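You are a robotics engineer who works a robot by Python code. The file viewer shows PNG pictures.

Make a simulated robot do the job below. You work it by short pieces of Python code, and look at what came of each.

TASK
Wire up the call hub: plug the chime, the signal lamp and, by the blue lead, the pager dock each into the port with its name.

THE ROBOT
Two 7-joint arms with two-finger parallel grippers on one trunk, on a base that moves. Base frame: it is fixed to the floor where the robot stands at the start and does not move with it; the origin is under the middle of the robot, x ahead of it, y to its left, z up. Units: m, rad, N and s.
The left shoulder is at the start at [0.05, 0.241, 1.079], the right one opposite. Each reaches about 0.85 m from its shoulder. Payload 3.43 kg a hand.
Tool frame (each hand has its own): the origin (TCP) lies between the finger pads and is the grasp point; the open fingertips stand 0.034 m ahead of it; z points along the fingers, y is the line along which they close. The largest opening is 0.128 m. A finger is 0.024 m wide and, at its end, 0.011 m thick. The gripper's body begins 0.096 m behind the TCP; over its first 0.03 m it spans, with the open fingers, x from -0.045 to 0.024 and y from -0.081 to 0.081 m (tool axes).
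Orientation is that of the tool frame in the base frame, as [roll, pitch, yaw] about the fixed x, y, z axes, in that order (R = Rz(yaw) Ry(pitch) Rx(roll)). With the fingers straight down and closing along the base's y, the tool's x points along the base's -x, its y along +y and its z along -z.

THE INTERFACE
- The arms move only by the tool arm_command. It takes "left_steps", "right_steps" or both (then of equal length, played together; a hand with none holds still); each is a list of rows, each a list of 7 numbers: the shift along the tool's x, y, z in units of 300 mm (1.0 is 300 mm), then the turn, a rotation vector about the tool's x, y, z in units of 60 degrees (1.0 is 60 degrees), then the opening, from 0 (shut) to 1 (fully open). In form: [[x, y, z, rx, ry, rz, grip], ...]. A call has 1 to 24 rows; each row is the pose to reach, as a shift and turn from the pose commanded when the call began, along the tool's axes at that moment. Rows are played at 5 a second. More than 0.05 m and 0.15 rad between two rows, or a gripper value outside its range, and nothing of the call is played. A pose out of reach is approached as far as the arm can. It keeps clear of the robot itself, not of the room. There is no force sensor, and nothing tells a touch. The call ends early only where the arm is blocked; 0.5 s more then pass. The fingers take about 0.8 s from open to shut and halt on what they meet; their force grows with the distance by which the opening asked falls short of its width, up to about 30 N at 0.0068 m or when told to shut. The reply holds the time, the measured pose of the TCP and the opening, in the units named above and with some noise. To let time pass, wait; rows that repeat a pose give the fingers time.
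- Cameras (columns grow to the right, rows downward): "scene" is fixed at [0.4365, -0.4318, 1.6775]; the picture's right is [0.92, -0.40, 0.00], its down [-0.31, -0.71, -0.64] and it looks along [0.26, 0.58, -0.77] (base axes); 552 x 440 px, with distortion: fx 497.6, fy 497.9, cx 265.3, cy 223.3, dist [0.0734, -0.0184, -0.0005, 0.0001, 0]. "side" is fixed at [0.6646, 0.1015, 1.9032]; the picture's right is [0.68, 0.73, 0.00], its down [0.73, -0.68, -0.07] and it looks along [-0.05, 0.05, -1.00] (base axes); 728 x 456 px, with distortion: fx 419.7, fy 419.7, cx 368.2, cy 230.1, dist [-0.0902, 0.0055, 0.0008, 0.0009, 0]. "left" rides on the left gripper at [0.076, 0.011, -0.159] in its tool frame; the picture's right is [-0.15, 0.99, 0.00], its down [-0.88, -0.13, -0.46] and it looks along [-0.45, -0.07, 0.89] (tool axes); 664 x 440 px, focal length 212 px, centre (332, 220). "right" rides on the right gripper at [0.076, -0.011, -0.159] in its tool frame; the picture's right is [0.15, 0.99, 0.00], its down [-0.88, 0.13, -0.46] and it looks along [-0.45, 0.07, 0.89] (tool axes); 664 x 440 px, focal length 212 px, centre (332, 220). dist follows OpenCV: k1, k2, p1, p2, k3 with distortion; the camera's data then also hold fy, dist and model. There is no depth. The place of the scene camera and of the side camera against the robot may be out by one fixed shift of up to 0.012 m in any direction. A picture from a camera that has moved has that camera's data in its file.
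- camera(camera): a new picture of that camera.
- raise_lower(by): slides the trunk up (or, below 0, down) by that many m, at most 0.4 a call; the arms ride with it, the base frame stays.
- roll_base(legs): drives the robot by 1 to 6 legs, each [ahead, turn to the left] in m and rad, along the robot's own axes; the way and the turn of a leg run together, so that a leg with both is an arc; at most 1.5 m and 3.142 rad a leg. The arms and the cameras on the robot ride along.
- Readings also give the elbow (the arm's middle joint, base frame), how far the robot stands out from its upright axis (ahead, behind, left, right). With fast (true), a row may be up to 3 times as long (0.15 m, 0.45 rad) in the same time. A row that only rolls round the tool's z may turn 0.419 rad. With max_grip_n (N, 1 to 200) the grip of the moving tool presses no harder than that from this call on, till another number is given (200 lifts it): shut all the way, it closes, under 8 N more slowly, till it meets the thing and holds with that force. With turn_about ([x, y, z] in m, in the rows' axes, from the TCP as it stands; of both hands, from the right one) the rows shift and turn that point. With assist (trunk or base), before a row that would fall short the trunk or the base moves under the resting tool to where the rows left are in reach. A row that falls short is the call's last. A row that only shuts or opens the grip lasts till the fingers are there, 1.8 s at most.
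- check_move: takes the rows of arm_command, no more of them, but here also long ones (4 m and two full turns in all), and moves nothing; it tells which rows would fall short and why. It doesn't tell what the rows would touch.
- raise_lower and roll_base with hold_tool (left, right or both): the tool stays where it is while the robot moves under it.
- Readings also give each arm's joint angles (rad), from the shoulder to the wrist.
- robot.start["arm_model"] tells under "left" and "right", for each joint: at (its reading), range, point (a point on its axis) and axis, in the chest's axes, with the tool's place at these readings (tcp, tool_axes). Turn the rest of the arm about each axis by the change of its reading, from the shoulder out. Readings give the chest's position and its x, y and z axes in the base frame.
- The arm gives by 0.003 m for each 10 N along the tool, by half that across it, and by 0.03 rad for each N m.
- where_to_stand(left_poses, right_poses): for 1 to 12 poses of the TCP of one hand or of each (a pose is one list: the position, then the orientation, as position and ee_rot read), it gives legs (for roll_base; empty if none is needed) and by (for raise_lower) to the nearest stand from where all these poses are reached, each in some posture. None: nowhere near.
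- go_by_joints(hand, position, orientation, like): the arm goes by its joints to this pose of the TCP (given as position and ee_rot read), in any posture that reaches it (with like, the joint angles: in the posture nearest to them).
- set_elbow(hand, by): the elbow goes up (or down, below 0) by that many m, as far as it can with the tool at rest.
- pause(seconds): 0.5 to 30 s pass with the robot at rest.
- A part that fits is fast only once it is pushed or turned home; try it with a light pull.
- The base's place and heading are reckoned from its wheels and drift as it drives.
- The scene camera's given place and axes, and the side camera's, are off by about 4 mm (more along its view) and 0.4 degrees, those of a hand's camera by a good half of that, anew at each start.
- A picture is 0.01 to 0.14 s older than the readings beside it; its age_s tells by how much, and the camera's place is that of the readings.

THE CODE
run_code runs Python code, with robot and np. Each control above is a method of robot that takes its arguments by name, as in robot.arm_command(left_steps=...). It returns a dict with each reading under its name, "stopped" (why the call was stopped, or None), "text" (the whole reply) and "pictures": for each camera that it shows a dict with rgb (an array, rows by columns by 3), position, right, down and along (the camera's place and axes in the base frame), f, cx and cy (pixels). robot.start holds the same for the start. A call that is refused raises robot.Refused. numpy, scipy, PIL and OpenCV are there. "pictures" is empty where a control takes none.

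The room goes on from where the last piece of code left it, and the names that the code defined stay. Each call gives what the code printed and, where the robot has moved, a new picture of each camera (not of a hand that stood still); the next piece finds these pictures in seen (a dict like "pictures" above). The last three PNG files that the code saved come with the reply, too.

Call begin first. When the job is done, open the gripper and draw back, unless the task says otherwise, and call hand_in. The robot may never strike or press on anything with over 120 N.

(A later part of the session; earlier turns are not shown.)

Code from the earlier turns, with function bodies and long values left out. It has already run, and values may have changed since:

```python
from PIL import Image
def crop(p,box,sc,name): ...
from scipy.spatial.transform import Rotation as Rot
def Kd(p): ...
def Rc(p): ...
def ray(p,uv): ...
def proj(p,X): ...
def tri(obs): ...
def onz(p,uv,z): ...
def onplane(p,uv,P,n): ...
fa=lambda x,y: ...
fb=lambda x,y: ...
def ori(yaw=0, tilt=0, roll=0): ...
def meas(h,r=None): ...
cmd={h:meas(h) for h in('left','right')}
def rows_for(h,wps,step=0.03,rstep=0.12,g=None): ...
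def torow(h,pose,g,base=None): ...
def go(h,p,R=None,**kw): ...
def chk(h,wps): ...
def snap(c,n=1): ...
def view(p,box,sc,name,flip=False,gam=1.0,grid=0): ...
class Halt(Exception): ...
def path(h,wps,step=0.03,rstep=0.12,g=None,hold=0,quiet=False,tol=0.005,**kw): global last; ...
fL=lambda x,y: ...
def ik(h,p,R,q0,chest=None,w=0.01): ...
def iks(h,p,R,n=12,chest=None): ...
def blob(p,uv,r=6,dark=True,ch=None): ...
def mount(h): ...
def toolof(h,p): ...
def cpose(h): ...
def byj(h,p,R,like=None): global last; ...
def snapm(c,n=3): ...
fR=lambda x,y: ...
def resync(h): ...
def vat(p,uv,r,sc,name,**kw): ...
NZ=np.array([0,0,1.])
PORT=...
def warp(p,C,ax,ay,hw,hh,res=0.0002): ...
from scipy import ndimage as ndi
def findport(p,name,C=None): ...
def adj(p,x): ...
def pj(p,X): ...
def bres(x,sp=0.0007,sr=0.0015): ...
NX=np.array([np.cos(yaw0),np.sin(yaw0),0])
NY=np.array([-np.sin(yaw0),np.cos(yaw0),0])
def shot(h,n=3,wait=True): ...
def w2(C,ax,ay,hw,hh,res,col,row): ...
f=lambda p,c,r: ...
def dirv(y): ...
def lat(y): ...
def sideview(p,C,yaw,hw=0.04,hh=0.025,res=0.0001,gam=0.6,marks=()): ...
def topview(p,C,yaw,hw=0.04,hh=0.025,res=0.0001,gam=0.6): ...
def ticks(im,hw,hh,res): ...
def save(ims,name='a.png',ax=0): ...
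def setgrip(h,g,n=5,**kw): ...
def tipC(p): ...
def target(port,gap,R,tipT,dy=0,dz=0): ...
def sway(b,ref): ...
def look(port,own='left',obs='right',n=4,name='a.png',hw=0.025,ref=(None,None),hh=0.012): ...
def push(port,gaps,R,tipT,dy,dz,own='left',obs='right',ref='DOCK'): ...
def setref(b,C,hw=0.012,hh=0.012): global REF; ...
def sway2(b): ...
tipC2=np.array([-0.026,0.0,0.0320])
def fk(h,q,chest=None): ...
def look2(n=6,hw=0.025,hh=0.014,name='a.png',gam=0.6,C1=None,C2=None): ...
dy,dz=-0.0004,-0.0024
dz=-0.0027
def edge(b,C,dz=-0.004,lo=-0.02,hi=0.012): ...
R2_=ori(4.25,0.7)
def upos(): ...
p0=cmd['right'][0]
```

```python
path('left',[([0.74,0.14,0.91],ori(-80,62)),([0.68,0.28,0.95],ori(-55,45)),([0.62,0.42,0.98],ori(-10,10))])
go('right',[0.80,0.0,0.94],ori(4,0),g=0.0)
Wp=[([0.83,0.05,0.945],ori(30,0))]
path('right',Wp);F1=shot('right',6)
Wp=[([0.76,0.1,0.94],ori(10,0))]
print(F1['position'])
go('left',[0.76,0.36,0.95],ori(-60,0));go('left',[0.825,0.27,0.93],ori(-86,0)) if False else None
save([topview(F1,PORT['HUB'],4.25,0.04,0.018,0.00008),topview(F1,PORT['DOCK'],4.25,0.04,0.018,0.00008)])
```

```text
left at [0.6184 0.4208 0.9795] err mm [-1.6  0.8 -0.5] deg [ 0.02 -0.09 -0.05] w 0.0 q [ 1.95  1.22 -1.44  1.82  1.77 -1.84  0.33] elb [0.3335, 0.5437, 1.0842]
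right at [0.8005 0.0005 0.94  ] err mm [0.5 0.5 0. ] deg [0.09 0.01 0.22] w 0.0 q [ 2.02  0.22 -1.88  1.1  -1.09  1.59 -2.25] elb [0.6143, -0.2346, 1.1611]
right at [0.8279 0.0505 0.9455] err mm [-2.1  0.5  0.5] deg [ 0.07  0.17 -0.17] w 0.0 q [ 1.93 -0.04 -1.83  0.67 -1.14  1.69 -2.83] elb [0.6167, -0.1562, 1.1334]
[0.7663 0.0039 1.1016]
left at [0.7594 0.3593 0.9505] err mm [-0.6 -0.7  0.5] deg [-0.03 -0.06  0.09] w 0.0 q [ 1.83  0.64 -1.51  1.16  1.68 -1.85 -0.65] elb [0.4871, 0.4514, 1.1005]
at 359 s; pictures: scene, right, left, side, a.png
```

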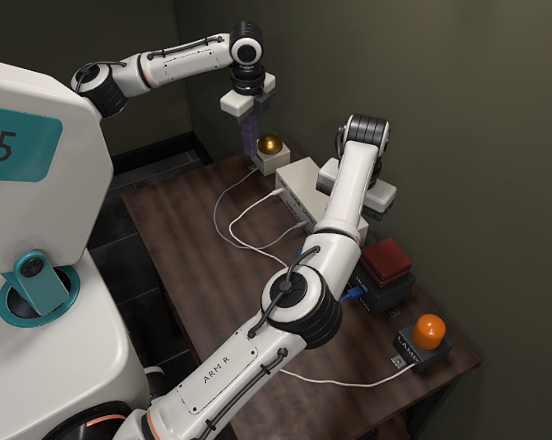

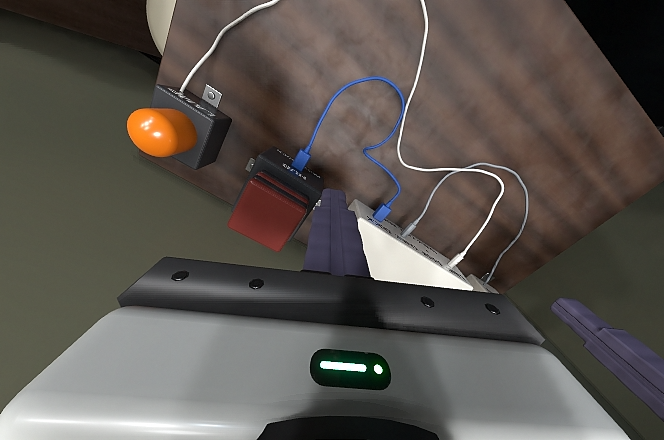

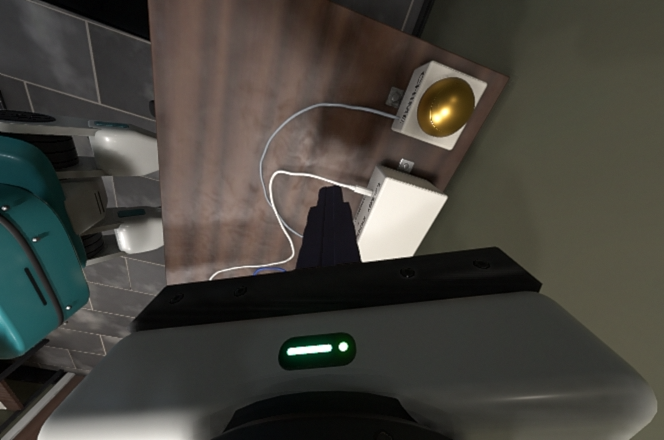

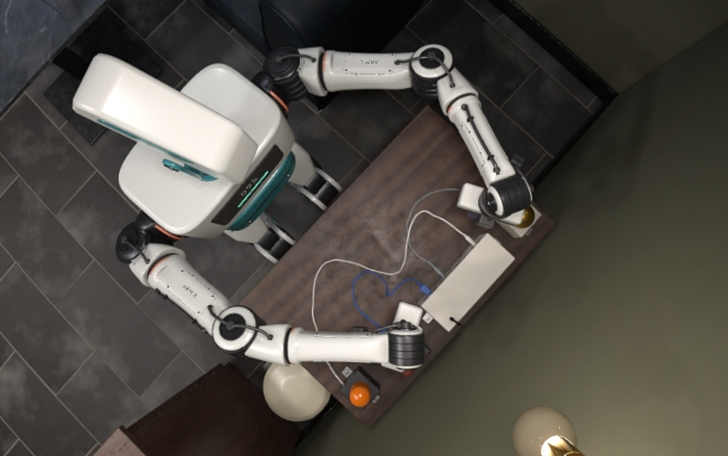

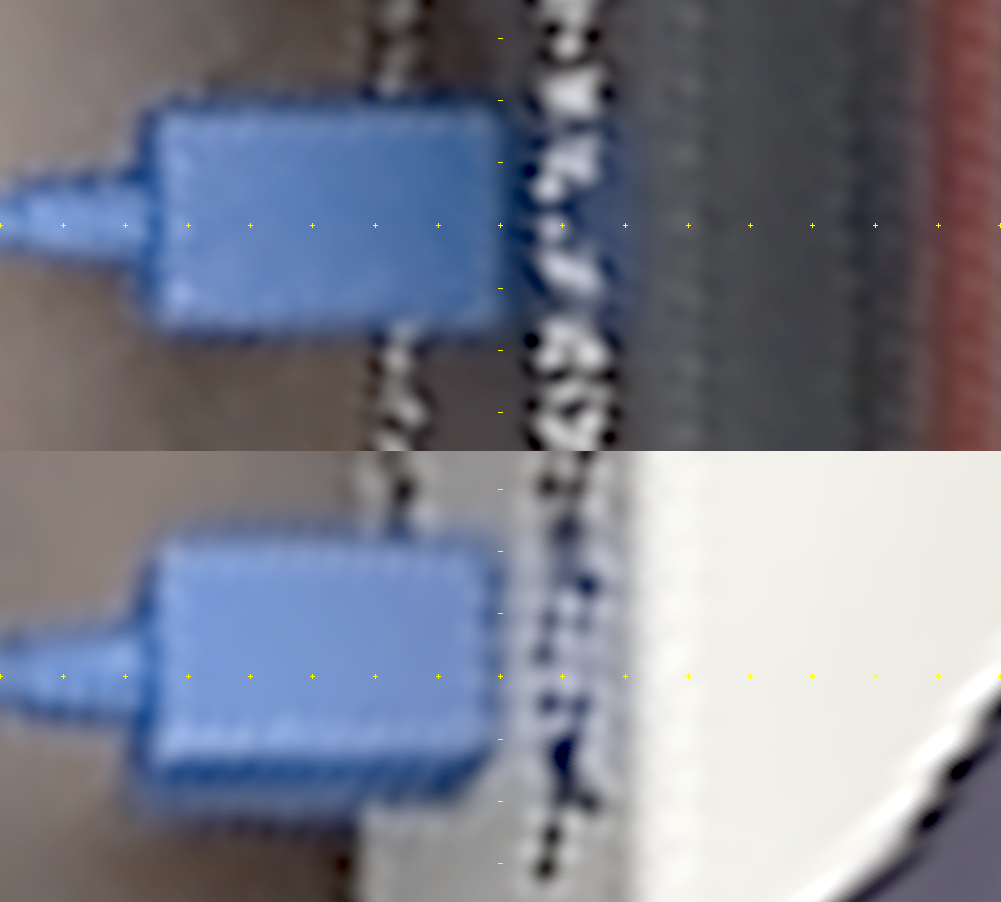

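```python
path('right',[([0.76,-0.02,0.96],ori(10,0)),([0.62,-0.16,1.0],ori(4,0))],g=1.0)
Wp=[([0.80,0.28,0.93],ori(-80,0)),([0.822,0.24,0.915],ori(-86,0))]
r=chk('left',Wp)
if 'every' in r['text']:
    path('left',Wp,g=0.6);F2=shot('left',8);print(F2['position'],(F2['position']-PORT['CHIME'])@NX)
    im=topview(F2,PORT['CHIME']+0.03*NY-0.015*NX,4.25,0.05,0.115,0.0002,gam=0.9);Image.fromarray(np.ascontiguousarray(np.rot90(im))).save('a.png')
```

```text
right at [ 0.6196 -0.1601  0.9998] err mm [-0.4 -0.1 -0.2] deg [ 0.29 -0.32 -0.07] w 0.1276 q [ 2.38  0.9  -1.82  2.03 -0.96  1.71 -1.95] elb [0.512, -0.4403, 1.1838]
every row is in reach
left at [0.822  0.2401 0.9157] err mm [0.  0.1 0.7] deg [0.03 0.38 0.14] w 0.077 q [ 1.76  0.26 -1.52  0.84  1.65 -1.77 -1.05] elb [0.5521, 0.3518, 1.0946]
[0.8288 0.3143 1.0771] -0.007902120031372034
at 364 s; pictures: scene, right, left, side, a.png
```

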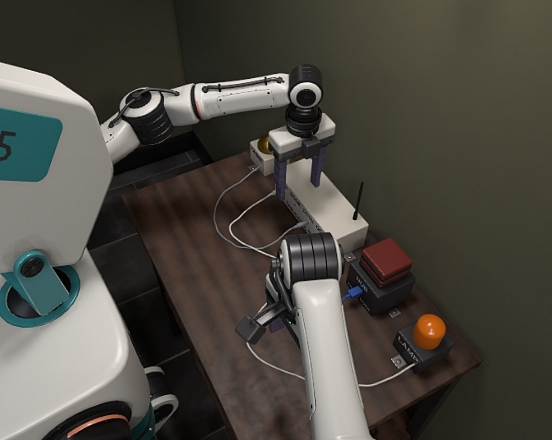

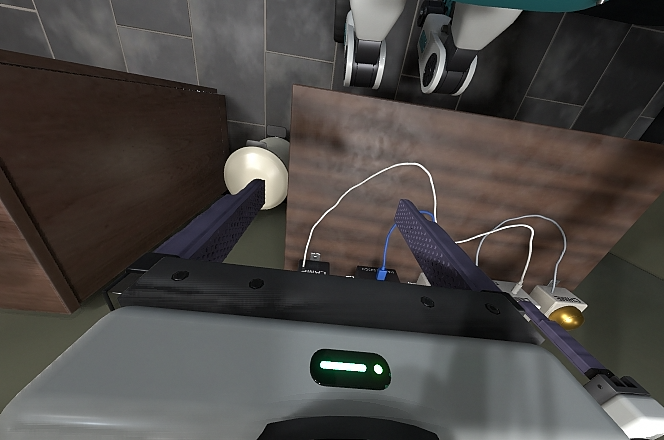

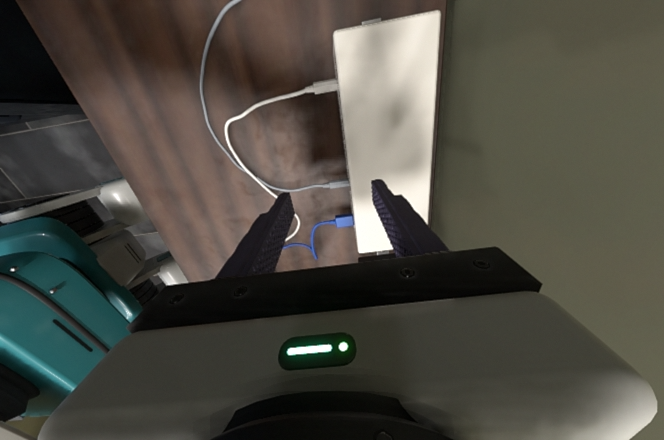

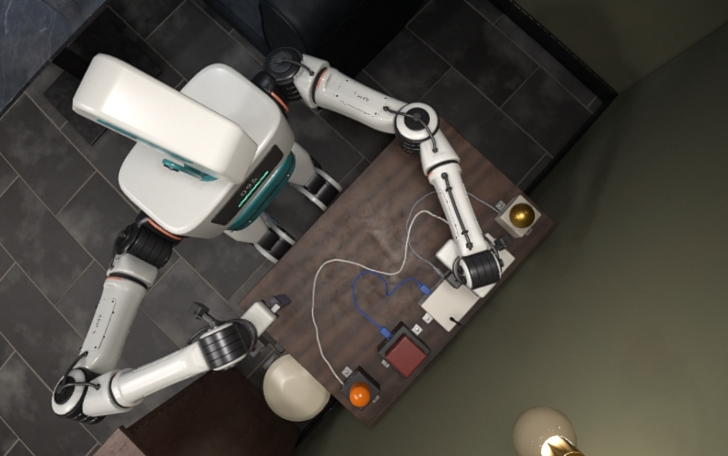

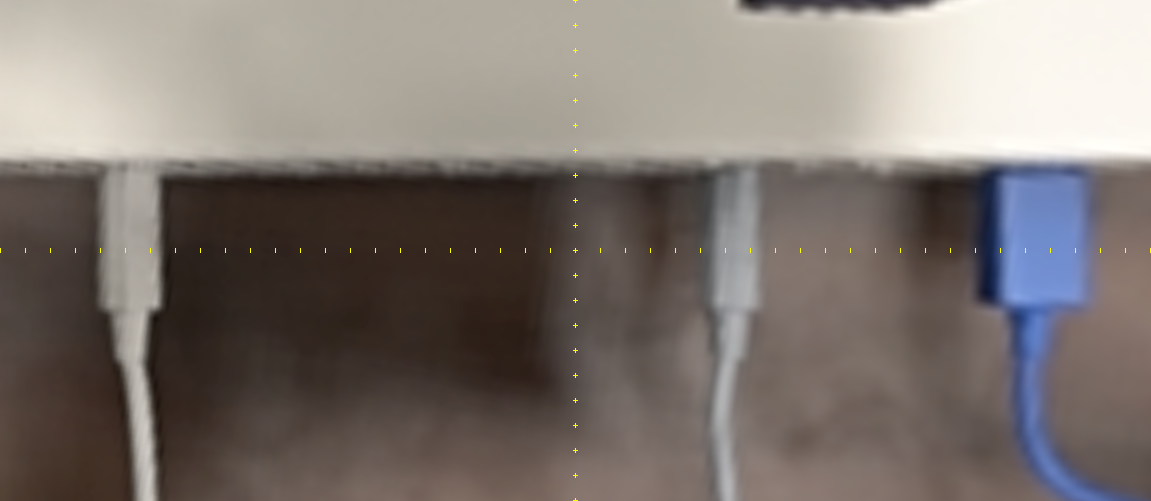

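```python
path('left',[([0.78,0.29,0.96],ori(-70,0)),([0.60,0.42,1.0],ori(0,0))],g=1.0)
go('right',[0.58,-0.22,1.02],ori(4,0))
robot.pause(seconds=3)
Sd=snap('side',4);view(Sd,(230,90,570,440),3,'a.png',gam=0.85)
Sc=snap('scene',4);view(Sc,(200,120,490,400),3.5,'b.png',gam=0.85)
```

```text
left at [0.5998 0.42   1.0022] err mm [-0.2  0.   2.2] deg [-0.15 -0.29  0.15] w 0.1281 q [ 2.11  1.13 -1.61  1.72  1.88 -1.97  0.5 ] elb [0.3496, 0.5379, 1.1134]
right at [ 0.5798 -0.2192  1.0199] err mm [-0.2  0.8 -0.1] deg [ 0.34 -0.32 -0.01] w 0.1276 q [ 2.5   1.11 -1.8   2.13 -0.9   1.86 -1.99] elb [0.4662, -0.4815, 1.1581]
at 371 s; pictures: scene, right, left, side, a.png, b.png
```

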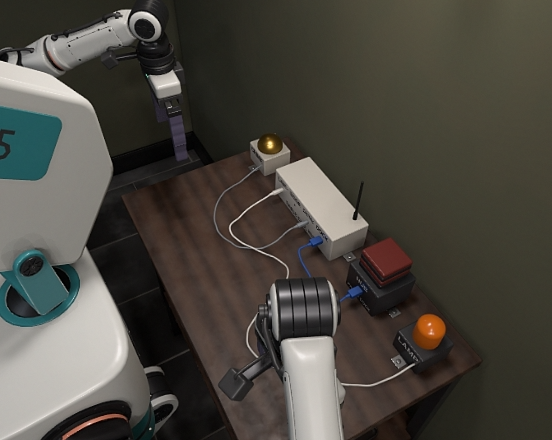

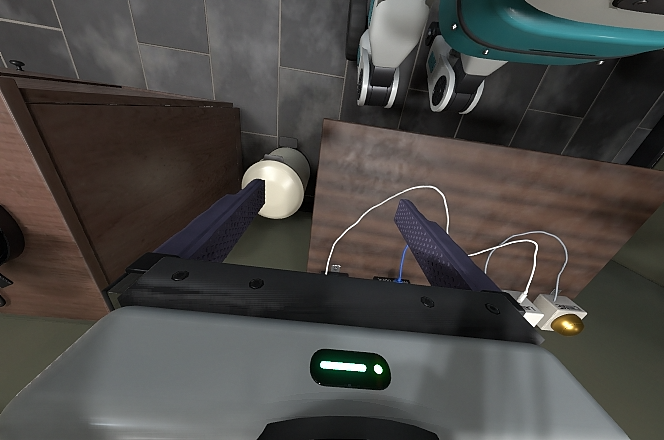

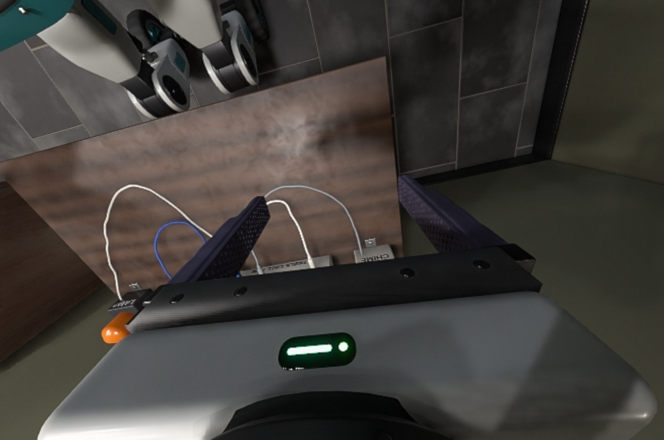

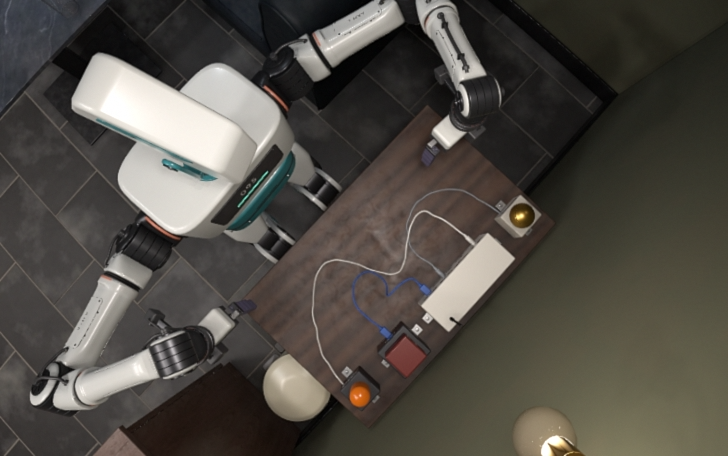

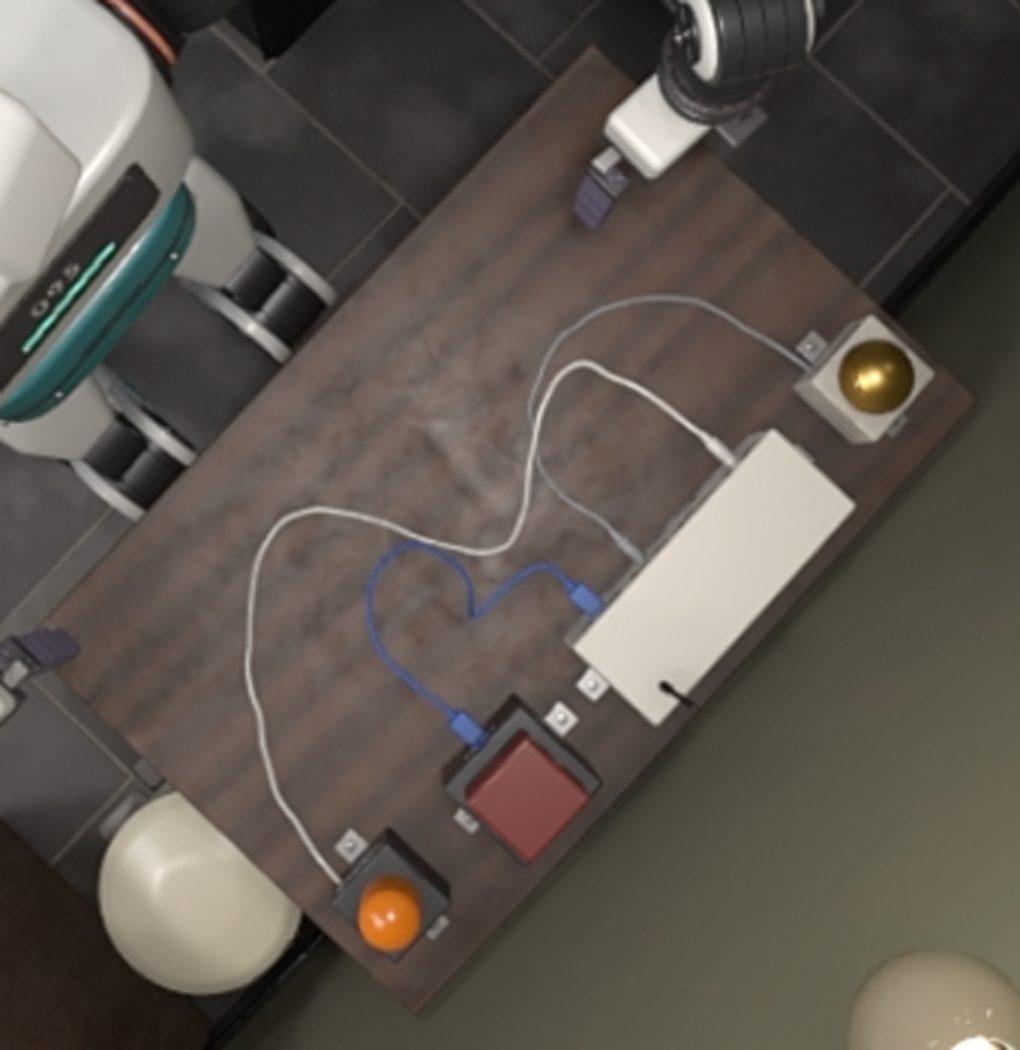

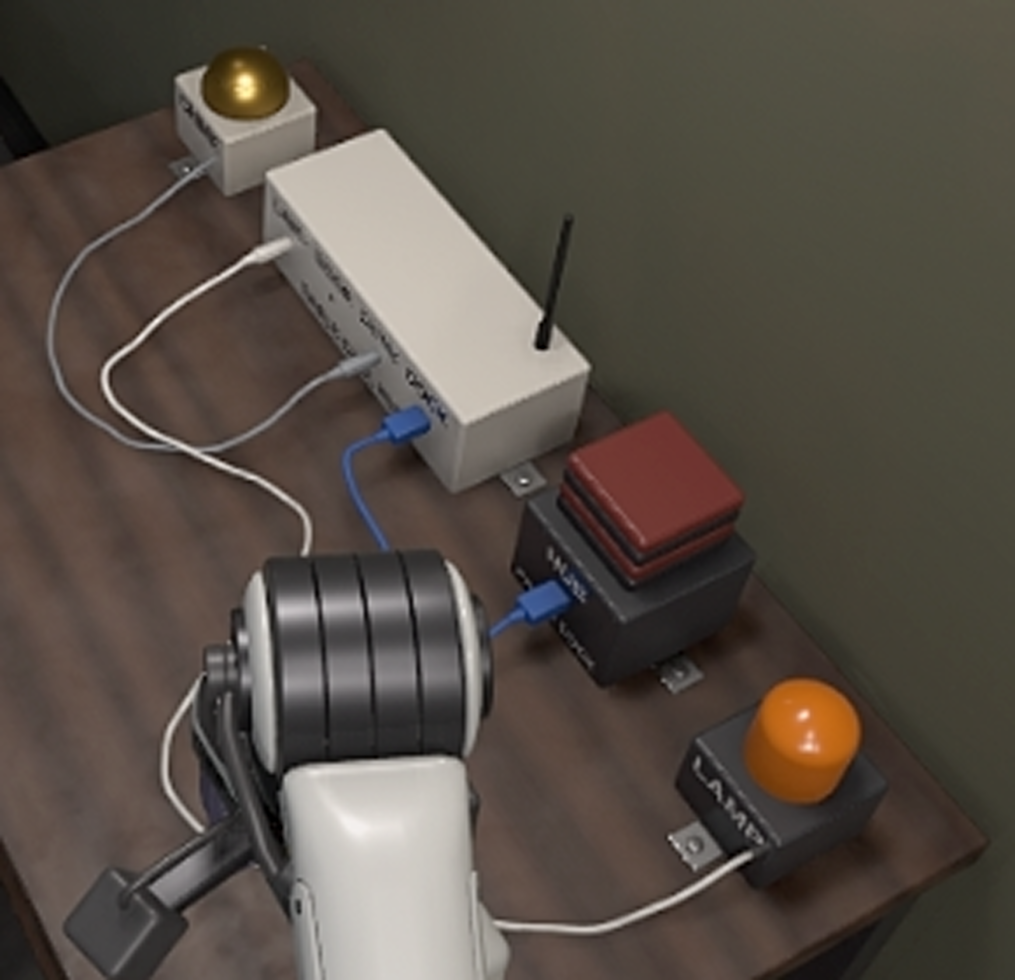

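Request:
hand_in()

```text
Handed in.
```

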